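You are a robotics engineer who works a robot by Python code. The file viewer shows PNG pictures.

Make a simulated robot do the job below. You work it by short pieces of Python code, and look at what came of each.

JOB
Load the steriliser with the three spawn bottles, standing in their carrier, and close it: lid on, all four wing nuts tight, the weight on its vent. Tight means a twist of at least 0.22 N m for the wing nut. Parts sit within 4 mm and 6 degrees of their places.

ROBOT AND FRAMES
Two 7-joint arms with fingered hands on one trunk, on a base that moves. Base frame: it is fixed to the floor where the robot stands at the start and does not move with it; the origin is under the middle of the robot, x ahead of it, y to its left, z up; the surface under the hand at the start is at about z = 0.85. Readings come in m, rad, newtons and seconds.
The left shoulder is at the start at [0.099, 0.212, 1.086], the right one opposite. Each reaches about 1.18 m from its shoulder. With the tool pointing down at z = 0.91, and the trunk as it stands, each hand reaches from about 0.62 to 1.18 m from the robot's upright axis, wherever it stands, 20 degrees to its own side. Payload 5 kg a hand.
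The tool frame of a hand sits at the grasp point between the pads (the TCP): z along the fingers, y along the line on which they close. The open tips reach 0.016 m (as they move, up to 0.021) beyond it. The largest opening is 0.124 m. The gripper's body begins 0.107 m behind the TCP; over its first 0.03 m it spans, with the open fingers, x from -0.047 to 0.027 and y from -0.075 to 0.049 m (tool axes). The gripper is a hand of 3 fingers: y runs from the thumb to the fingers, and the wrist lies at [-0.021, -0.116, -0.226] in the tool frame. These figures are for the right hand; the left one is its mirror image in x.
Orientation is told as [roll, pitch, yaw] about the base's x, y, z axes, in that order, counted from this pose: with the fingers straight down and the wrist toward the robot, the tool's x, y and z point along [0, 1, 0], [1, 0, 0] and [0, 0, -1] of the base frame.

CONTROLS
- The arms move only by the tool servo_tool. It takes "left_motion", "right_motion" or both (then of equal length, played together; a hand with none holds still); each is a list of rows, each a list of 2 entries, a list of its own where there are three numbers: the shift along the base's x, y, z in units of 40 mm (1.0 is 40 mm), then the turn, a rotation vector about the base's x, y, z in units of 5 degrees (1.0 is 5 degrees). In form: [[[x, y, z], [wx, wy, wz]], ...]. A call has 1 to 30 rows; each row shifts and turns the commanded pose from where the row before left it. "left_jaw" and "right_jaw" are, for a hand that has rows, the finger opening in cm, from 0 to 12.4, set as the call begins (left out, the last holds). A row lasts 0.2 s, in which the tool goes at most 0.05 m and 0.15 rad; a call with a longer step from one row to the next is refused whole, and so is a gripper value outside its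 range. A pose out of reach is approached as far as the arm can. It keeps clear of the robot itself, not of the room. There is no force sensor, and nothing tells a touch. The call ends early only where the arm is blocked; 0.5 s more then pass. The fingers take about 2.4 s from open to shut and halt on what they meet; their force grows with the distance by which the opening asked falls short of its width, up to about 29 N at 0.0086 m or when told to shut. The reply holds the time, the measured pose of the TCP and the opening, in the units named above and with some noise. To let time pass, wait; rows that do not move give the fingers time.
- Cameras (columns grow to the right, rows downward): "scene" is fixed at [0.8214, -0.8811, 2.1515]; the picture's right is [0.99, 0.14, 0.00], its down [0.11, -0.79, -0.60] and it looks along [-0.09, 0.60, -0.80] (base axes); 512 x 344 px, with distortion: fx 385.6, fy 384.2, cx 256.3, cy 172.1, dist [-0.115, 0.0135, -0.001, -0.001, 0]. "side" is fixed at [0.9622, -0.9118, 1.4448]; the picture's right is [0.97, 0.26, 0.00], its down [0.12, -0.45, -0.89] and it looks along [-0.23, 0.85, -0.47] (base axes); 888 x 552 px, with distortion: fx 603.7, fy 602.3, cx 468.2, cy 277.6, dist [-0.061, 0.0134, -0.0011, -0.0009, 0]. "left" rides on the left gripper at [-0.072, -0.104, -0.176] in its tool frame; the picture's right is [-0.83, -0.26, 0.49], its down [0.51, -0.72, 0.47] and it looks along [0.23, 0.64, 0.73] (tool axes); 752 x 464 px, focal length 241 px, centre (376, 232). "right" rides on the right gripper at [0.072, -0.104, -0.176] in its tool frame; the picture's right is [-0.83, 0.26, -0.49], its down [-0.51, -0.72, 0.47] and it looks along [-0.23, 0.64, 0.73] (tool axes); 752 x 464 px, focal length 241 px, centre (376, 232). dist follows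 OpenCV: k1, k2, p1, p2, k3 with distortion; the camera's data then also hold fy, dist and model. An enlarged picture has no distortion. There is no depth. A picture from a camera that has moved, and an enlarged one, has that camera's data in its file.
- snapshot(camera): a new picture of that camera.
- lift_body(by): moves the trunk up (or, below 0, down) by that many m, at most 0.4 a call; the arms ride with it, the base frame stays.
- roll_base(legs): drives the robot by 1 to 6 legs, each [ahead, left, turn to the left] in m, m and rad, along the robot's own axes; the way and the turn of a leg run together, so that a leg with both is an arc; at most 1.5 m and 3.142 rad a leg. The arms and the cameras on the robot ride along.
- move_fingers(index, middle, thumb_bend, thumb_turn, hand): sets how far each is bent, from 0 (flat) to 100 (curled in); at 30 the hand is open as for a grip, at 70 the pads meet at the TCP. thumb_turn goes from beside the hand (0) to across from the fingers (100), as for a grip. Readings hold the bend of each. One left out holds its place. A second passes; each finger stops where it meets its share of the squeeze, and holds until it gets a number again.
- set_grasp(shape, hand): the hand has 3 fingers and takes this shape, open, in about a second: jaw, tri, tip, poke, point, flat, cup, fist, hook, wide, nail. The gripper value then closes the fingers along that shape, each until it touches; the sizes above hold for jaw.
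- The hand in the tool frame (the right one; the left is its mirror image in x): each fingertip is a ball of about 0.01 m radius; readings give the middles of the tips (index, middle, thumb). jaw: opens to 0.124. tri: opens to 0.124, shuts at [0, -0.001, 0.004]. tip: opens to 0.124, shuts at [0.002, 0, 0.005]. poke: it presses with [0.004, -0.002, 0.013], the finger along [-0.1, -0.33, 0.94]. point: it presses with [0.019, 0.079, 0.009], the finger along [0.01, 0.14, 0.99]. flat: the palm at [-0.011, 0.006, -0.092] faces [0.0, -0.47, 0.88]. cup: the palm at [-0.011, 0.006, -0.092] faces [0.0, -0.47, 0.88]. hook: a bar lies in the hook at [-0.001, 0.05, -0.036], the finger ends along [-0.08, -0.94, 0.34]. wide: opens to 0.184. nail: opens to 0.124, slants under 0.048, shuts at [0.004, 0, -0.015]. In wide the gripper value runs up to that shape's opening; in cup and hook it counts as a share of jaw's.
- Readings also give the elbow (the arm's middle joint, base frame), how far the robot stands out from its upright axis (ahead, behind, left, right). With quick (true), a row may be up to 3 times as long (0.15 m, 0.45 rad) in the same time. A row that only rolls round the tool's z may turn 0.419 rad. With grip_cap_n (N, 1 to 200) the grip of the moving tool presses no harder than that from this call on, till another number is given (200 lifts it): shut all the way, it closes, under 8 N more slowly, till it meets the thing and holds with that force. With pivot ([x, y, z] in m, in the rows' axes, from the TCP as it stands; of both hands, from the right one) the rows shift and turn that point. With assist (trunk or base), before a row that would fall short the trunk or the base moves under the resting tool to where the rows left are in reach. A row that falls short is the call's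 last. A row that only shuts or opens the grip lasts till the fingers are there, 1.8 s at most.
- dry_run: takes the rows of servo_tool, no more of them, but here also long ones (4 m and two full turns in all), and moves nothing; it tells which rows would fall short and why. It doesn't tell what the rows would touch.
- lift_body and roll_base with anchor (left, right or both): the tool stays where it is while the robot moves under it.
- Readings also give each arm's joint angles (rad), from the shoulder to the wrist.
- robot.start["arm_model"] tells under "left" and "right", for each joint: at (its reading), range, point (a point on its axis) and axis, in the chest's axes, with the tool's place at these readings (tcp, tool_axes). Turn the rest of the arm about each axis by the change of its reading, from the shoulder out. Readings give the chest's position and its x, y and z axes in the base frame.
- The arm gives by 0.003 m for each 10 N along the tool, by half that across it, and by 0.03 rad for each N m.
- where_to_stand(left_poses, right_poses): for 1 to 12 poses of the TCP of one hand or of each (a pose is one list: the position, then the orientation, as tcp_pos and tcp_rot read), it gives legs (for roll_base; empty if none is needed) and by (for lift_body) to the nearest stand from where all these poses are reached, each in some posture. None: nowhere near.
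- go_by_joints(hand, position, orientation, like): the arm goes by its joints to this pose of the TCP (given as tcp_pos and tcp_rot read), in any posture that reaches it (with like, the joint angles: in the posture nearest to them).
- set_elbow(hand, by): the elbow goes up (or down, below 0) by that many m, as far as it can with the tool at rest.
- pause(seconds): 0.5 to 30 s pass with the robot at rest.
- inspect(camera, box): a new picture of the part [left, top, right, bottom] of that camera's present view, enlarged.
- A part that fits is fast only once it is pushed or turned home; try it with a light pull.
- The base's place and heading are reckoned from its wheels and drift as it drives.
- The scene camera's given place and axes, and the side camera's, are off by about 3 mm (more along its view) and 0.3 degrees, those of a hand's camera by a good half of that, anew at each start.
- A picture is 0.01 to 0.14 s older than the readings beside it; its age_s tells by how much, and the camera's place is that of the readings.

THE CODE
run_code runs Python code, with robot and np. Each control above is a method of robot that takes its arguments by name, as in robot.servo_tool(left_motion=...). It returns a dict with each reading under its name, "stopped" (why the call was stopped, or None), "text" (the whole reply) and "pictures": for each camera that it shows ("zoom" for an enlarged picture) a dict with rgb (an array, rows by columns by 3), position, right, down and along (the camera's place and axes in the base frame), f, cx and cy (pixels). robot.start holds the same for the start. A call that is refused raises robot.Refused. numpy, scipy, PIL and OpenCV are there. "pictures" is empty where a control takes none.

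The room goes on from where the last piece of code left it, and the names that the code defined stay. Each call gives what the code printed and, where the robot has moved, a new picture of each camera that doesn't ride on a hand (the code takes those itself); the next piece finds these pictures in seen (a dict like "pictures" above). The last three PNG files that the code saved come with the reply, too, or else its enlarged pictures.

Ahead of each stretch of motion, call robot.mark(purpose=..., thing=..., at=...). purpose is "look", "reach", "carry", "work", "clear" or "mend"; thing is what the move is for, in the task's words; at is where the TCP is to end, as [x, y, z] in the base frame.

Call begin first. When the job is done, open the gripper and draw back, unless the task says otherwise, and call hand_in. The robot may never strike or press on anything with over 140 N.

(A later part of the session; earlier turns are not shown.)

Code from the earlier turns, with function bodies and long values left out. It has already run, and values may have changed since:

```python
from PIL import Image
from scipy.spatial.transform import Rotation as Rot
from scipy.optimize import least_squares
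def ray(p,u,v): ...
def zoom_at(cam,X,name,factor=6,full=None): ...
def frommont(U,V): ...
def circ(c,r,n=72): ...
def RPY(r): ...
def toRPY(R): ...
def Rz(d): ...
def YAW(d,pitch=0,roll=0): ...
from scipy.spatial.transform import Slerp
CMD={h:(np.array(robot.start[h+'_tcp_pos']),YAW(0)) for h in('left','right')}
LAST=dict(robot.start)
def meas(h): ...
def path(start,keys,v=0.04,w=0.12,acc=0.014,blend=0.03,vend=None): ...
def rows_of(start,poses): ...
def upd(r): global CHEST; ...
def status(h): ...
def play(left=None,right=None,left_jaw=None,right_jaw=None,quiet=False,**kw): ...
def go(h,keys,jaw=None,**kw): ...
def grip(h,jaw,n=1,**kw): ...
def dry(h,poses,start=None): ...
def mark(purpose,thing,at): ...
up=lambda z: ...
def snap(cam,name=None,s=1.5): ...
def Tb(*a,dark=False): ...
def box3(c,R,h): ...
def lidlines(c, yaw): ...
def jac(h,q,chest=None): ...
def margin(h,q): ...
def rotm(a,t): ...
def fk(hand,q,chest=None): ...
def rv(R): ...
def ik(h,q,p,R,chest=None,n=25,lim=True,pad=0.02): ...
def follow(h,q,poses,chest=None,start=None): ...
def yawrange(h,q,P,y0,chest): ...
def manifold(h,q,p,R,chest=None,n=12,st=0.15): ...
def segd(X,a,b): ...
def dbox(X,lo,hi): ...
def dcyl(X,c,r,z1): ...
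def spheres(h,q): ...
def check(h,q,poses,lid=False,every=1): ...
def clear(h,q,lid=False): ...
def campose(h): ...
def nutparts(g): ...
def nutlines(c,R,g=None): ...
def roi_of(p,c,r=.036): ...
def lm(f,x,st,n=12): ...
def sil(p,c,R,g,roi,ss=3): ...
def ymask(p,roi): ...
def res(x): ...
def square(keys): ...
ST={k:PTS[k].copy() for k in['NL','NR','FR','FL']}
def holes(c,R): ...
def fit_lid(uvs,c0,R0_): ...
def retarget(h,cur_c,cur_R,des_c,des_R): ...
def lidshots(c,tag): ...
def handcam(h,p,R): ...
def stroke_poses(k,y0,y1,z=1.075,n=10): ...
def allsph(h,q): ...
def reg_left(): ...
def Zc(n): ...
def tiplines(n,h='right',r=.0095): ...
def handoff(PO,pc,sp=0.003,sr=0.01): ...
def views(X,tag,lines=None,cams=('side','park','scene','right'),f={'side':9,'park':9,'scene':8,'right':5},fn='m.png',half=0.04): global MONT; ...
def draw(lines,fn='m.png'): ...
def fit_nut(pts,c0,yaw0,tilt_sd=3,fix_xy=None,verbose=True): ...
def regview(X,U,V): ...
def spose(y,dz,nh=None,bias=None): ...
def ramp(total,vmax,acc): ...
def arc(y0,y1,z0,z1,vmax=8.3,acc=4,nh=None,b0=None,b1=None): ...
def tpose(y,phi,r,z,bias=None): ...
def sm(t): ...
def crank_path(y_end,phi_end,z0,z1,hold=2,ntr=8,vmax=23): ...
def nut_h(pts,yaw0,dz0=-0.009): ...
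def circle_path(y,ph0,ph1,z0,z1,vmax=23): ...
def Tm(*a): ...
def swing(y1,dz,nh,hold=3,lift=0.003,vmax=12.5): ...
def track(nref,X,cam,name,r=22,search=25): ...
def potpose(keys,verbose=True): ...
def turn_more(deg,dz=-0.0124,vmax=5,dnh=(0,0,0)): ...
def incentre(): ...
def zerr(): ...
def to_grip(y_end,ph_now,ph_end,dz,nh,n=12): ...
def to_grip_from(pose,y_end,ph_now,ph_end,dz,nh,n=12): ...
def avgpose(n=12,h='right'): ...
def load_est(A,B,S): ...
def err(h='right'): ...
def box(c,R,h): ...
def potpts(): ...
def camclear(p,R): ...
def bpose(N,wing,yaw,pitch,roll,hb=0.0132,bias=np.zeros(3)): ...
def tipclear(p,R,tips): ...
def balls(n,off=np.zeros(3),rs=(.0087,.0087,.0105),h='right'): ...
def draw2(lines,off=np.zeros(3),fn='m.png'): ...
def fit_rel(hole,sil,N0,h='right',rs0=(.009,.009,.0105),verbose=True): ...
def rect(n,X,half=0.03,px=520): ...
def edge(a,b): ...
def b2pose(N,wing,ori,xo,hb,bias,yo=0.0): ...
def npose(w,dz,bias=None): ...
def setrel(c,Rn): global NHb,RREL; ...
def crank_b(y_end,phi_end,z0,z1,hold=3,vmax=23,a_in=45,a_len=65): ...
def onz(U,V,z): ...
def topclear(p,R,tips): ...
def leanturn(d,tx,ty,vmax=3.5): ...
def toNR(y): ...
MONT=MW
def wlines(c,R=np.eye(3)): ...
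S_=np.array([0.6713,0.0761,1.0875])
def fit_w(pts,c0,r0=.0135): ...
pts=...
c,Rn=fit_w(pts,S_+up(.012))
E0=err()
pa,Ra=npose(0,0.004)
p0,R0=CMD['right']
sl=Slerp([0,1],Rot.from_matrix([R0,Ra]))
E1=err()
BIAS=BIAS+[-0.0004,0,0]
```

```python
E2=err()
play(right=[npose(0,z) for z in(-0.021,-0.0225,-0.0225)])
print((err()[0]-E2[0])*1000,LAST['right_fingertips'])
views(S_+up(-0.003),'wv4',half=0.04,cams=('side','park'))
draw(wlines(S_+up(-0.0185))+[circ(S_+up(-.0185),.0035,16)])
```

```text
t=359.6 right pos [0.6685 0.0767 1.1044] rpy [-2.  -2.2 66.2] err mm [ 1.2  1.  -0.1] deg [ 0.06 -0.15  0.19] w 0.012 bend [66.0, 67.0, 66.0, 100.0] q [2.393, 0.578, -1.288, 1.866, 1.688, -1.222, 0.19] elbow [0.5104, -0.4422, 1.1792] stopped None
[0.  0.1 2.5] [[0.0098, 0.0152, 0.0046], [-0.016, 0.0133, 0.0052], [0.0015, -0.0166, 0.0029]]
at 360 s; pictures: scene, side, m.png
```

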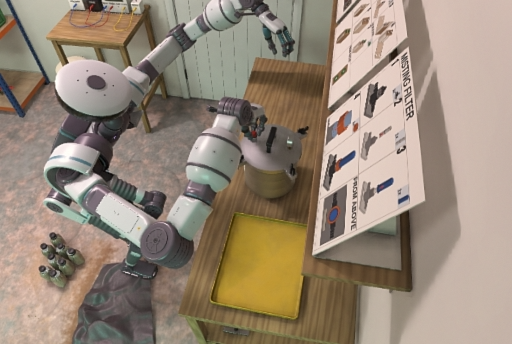

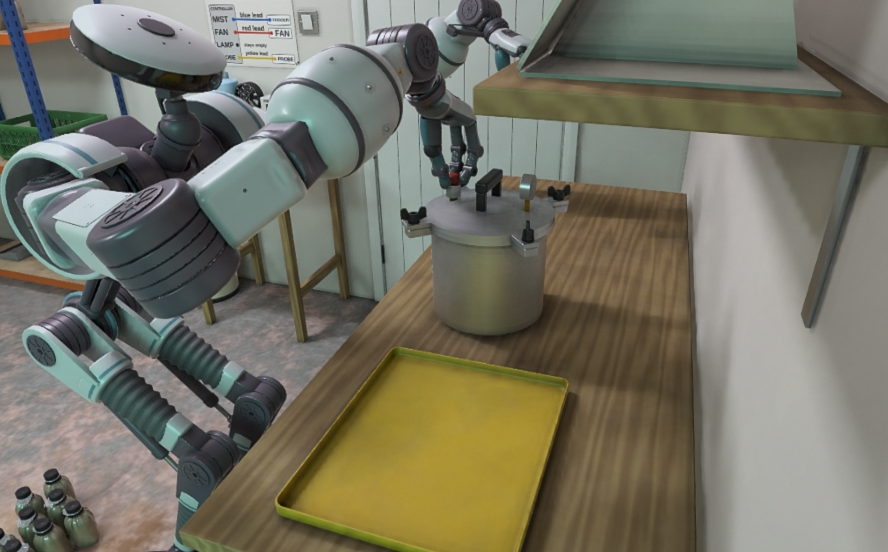

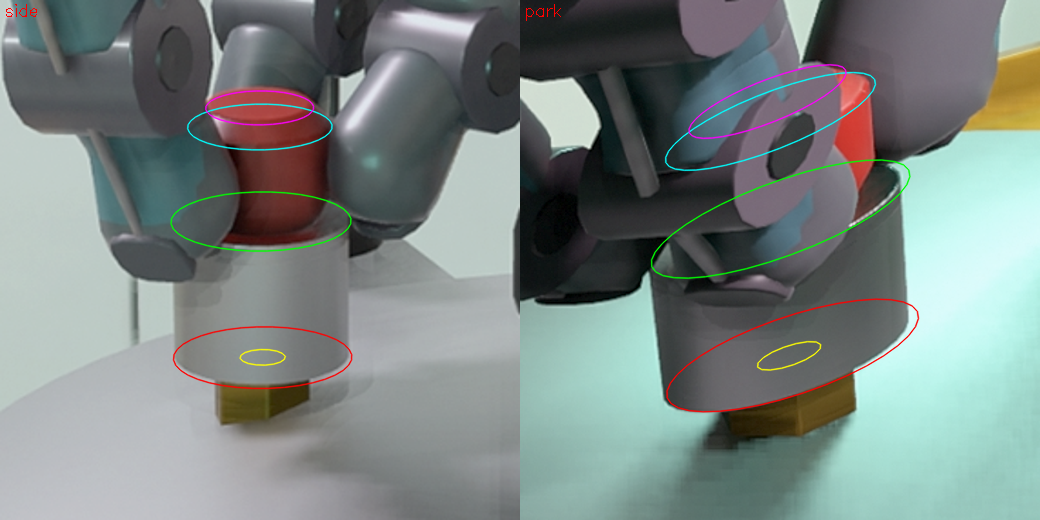

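```python
p0,R0=CMD['right']; pe=np.array([0.62,-0.22,1.19])
mark('clear','weight',pe)
p1=p0+up(0.003)
P=[(p1,R0)]*4+path((p1,R0),[(p1+up(0.055),R0,0.022,0.02),(pe,YAW(45),0.04)],acc=0.011)
qs=check('right',np.array(LAST['right_joint angles']),P,lid=True)
play(right=P,right_jaw=4.6,grip_cap_n=200)
views(S_+up(-0.003),'wv5',half=0.04,cams=('side','park','scene'))
draw(wlines(S_+up(-0.018))+[circ(S_+up(-.0185),.0035,16)])
```

```text
right ik err 0.0001 margin 0.462 {'shelf': 0.202, 'table': 0.256, 'pot': 0.15, 'lid': 0.12} qend [ 2.505   1.0879 -1.1805  1.9707  1.8608 -1.4728  0.2139] elbow [ 0.3342 -0.6205  1.1784]
t=363.5 right pos [ 0.6203 -0.2198  1.1857] rpy [-0.2 -0.2 45.1] err mm [ 0.3  0.2 -4.3] deg [-0.04 -0.28  0.09] w 0.0451 bend [55.0, 55.0, 56.0, 100.0] q [2.505, 1.089, -1.175, 1.97, 1.859, -1.475, 0.209] elbow [0.334, -0.6207, 1.1717] stopped None
at 363 s; pictures: scene, side, m.png
```

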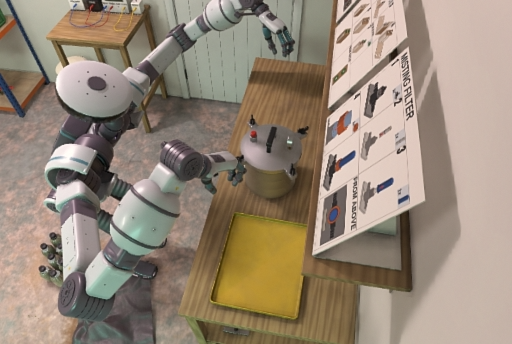

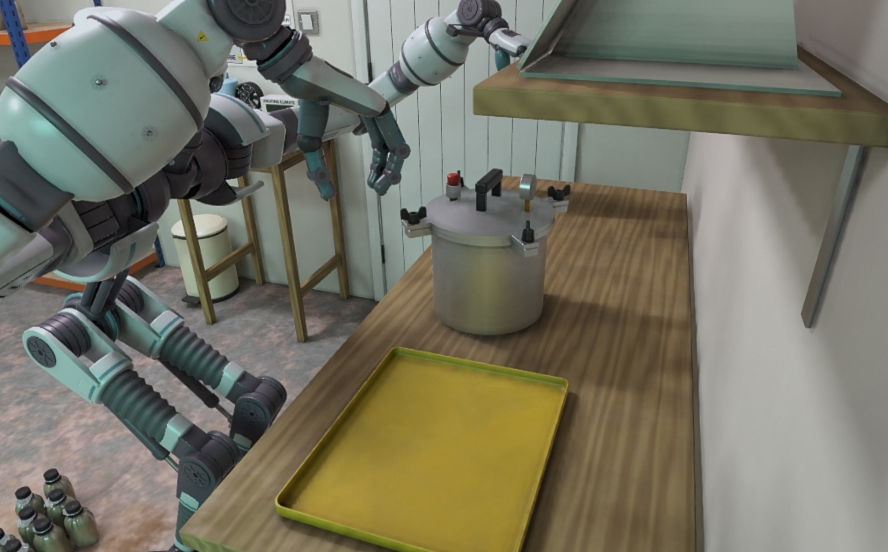

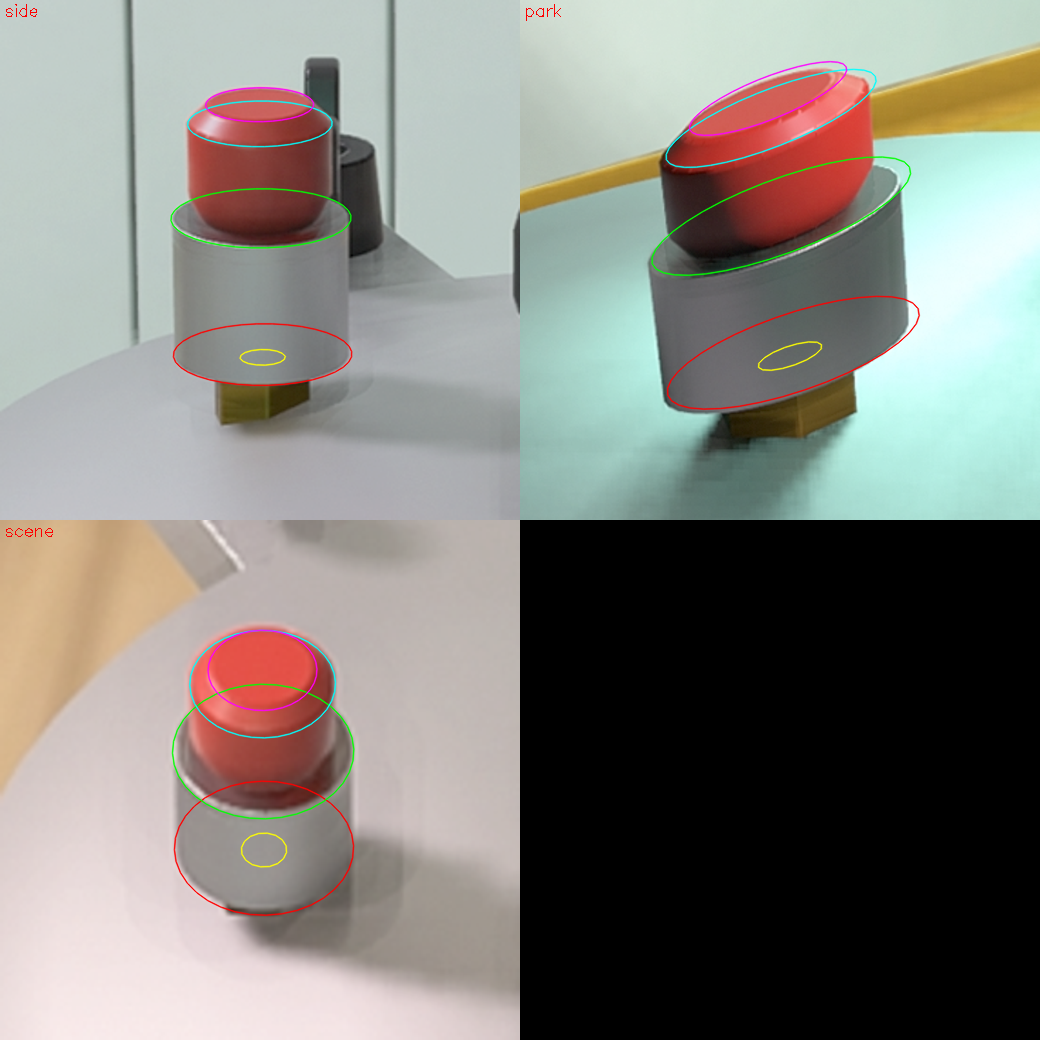

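```python
snap('left'); snap('right')
q=zoom_at('side',np.array([0.74,0.07,1.0]),'fin',3.0); Image.fromarray(np.asarray(q['rgb']).astype(np.uint8)).save('a.png')
q=zoom_at('scene',np.array([0.74,0.07,1.06]),'fin2',4.5); Image.fromarray(np.asarray(q['rgb']).astype(np.uint8)).save('b.png')
T4=[]
for k,cam in(('NR','side'),('FR','side'),('FL','side'),('NL','park')):
    views(ST[k]+up(-.005),'fin'+k,cams=(cam,),half=0.035,fn='c.png'); T4.append(MONT[:,:520].copy())
Image.fromarray(np.vstack([np.hstack(T4[:2]),np.hstack(T4[2:])])).save('c.png')
status('right'); status('left')
```

```text
t=363.5 right pos [ 0.6203 -0.2198  1.1857] rpy [-0.2 -0.2 45.1] err mm [ 0.3  0.2 -4.3] deg [-0.04 -0.28  0.09] w 0.0451 bend [55.0, 55.0, 56.0, 100.0] q [2.505, 1.089, -1.175, 1.97, 1.859, -1.475, 0.209] elbow [0.334, -0.6207, 1.1717] stopped None
t=363.5 left pos [0.7209 0.4993 1.1687] rpy [ -0.1 -20.1 -35.1] err mm [ 0.9 -0.7 -1.3] deg [-0.11 -0.06 -0.08] w 0.0443 bend [56.0, 56.0, 56.0, 100.0] q [1.908, 1.349, -0.641, 1.632, 1.864, -1.265, -0.311] elbow [0.2255, 0.6738, 1.0718] stopped None
at 363 s; pictures: a.png, b.png, c.png
```

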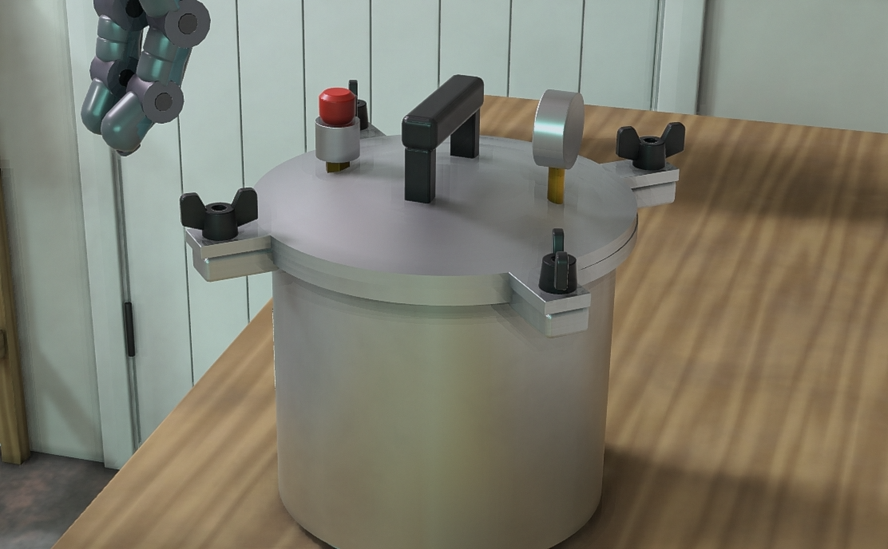

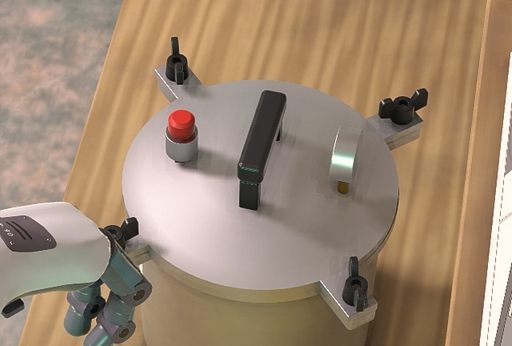

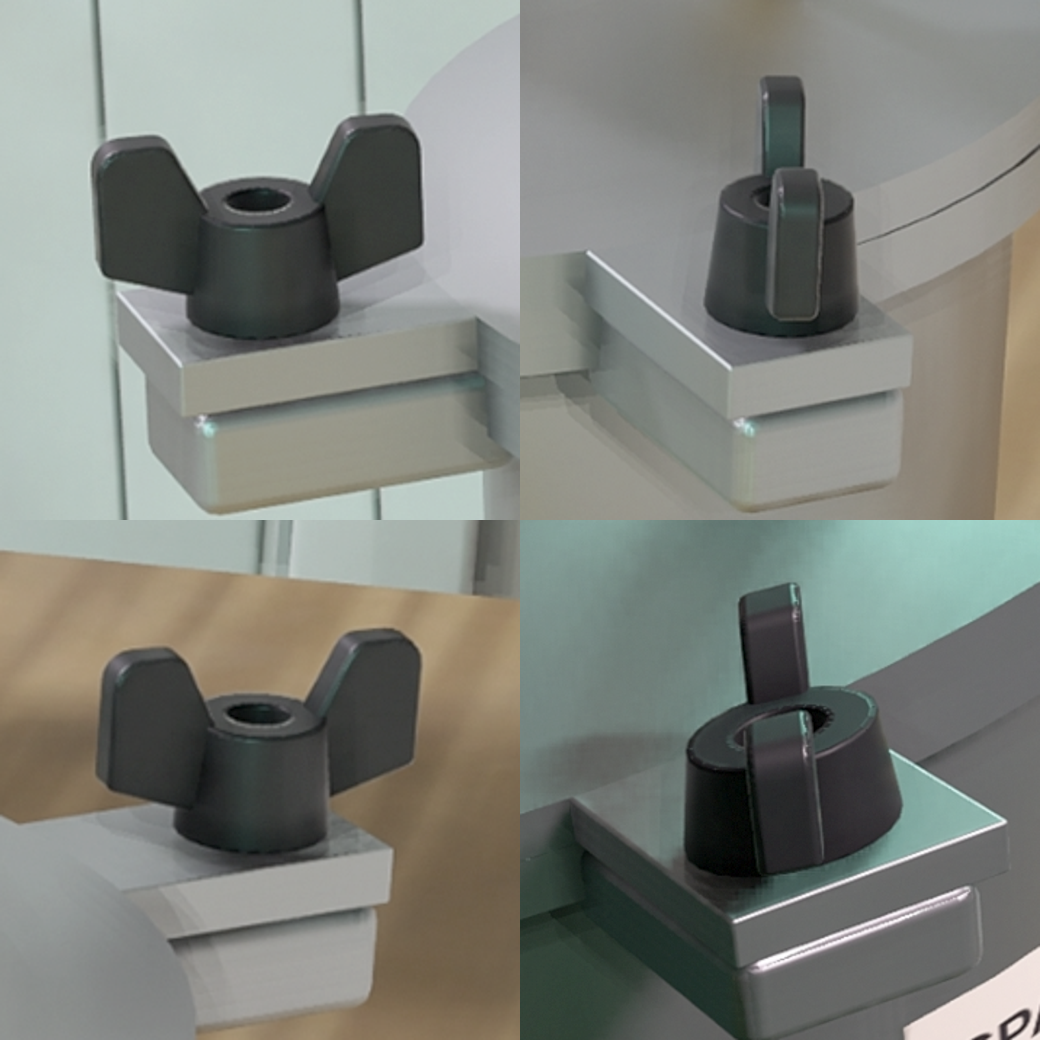

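Request:
hand_in()

```text
Handed in.
```

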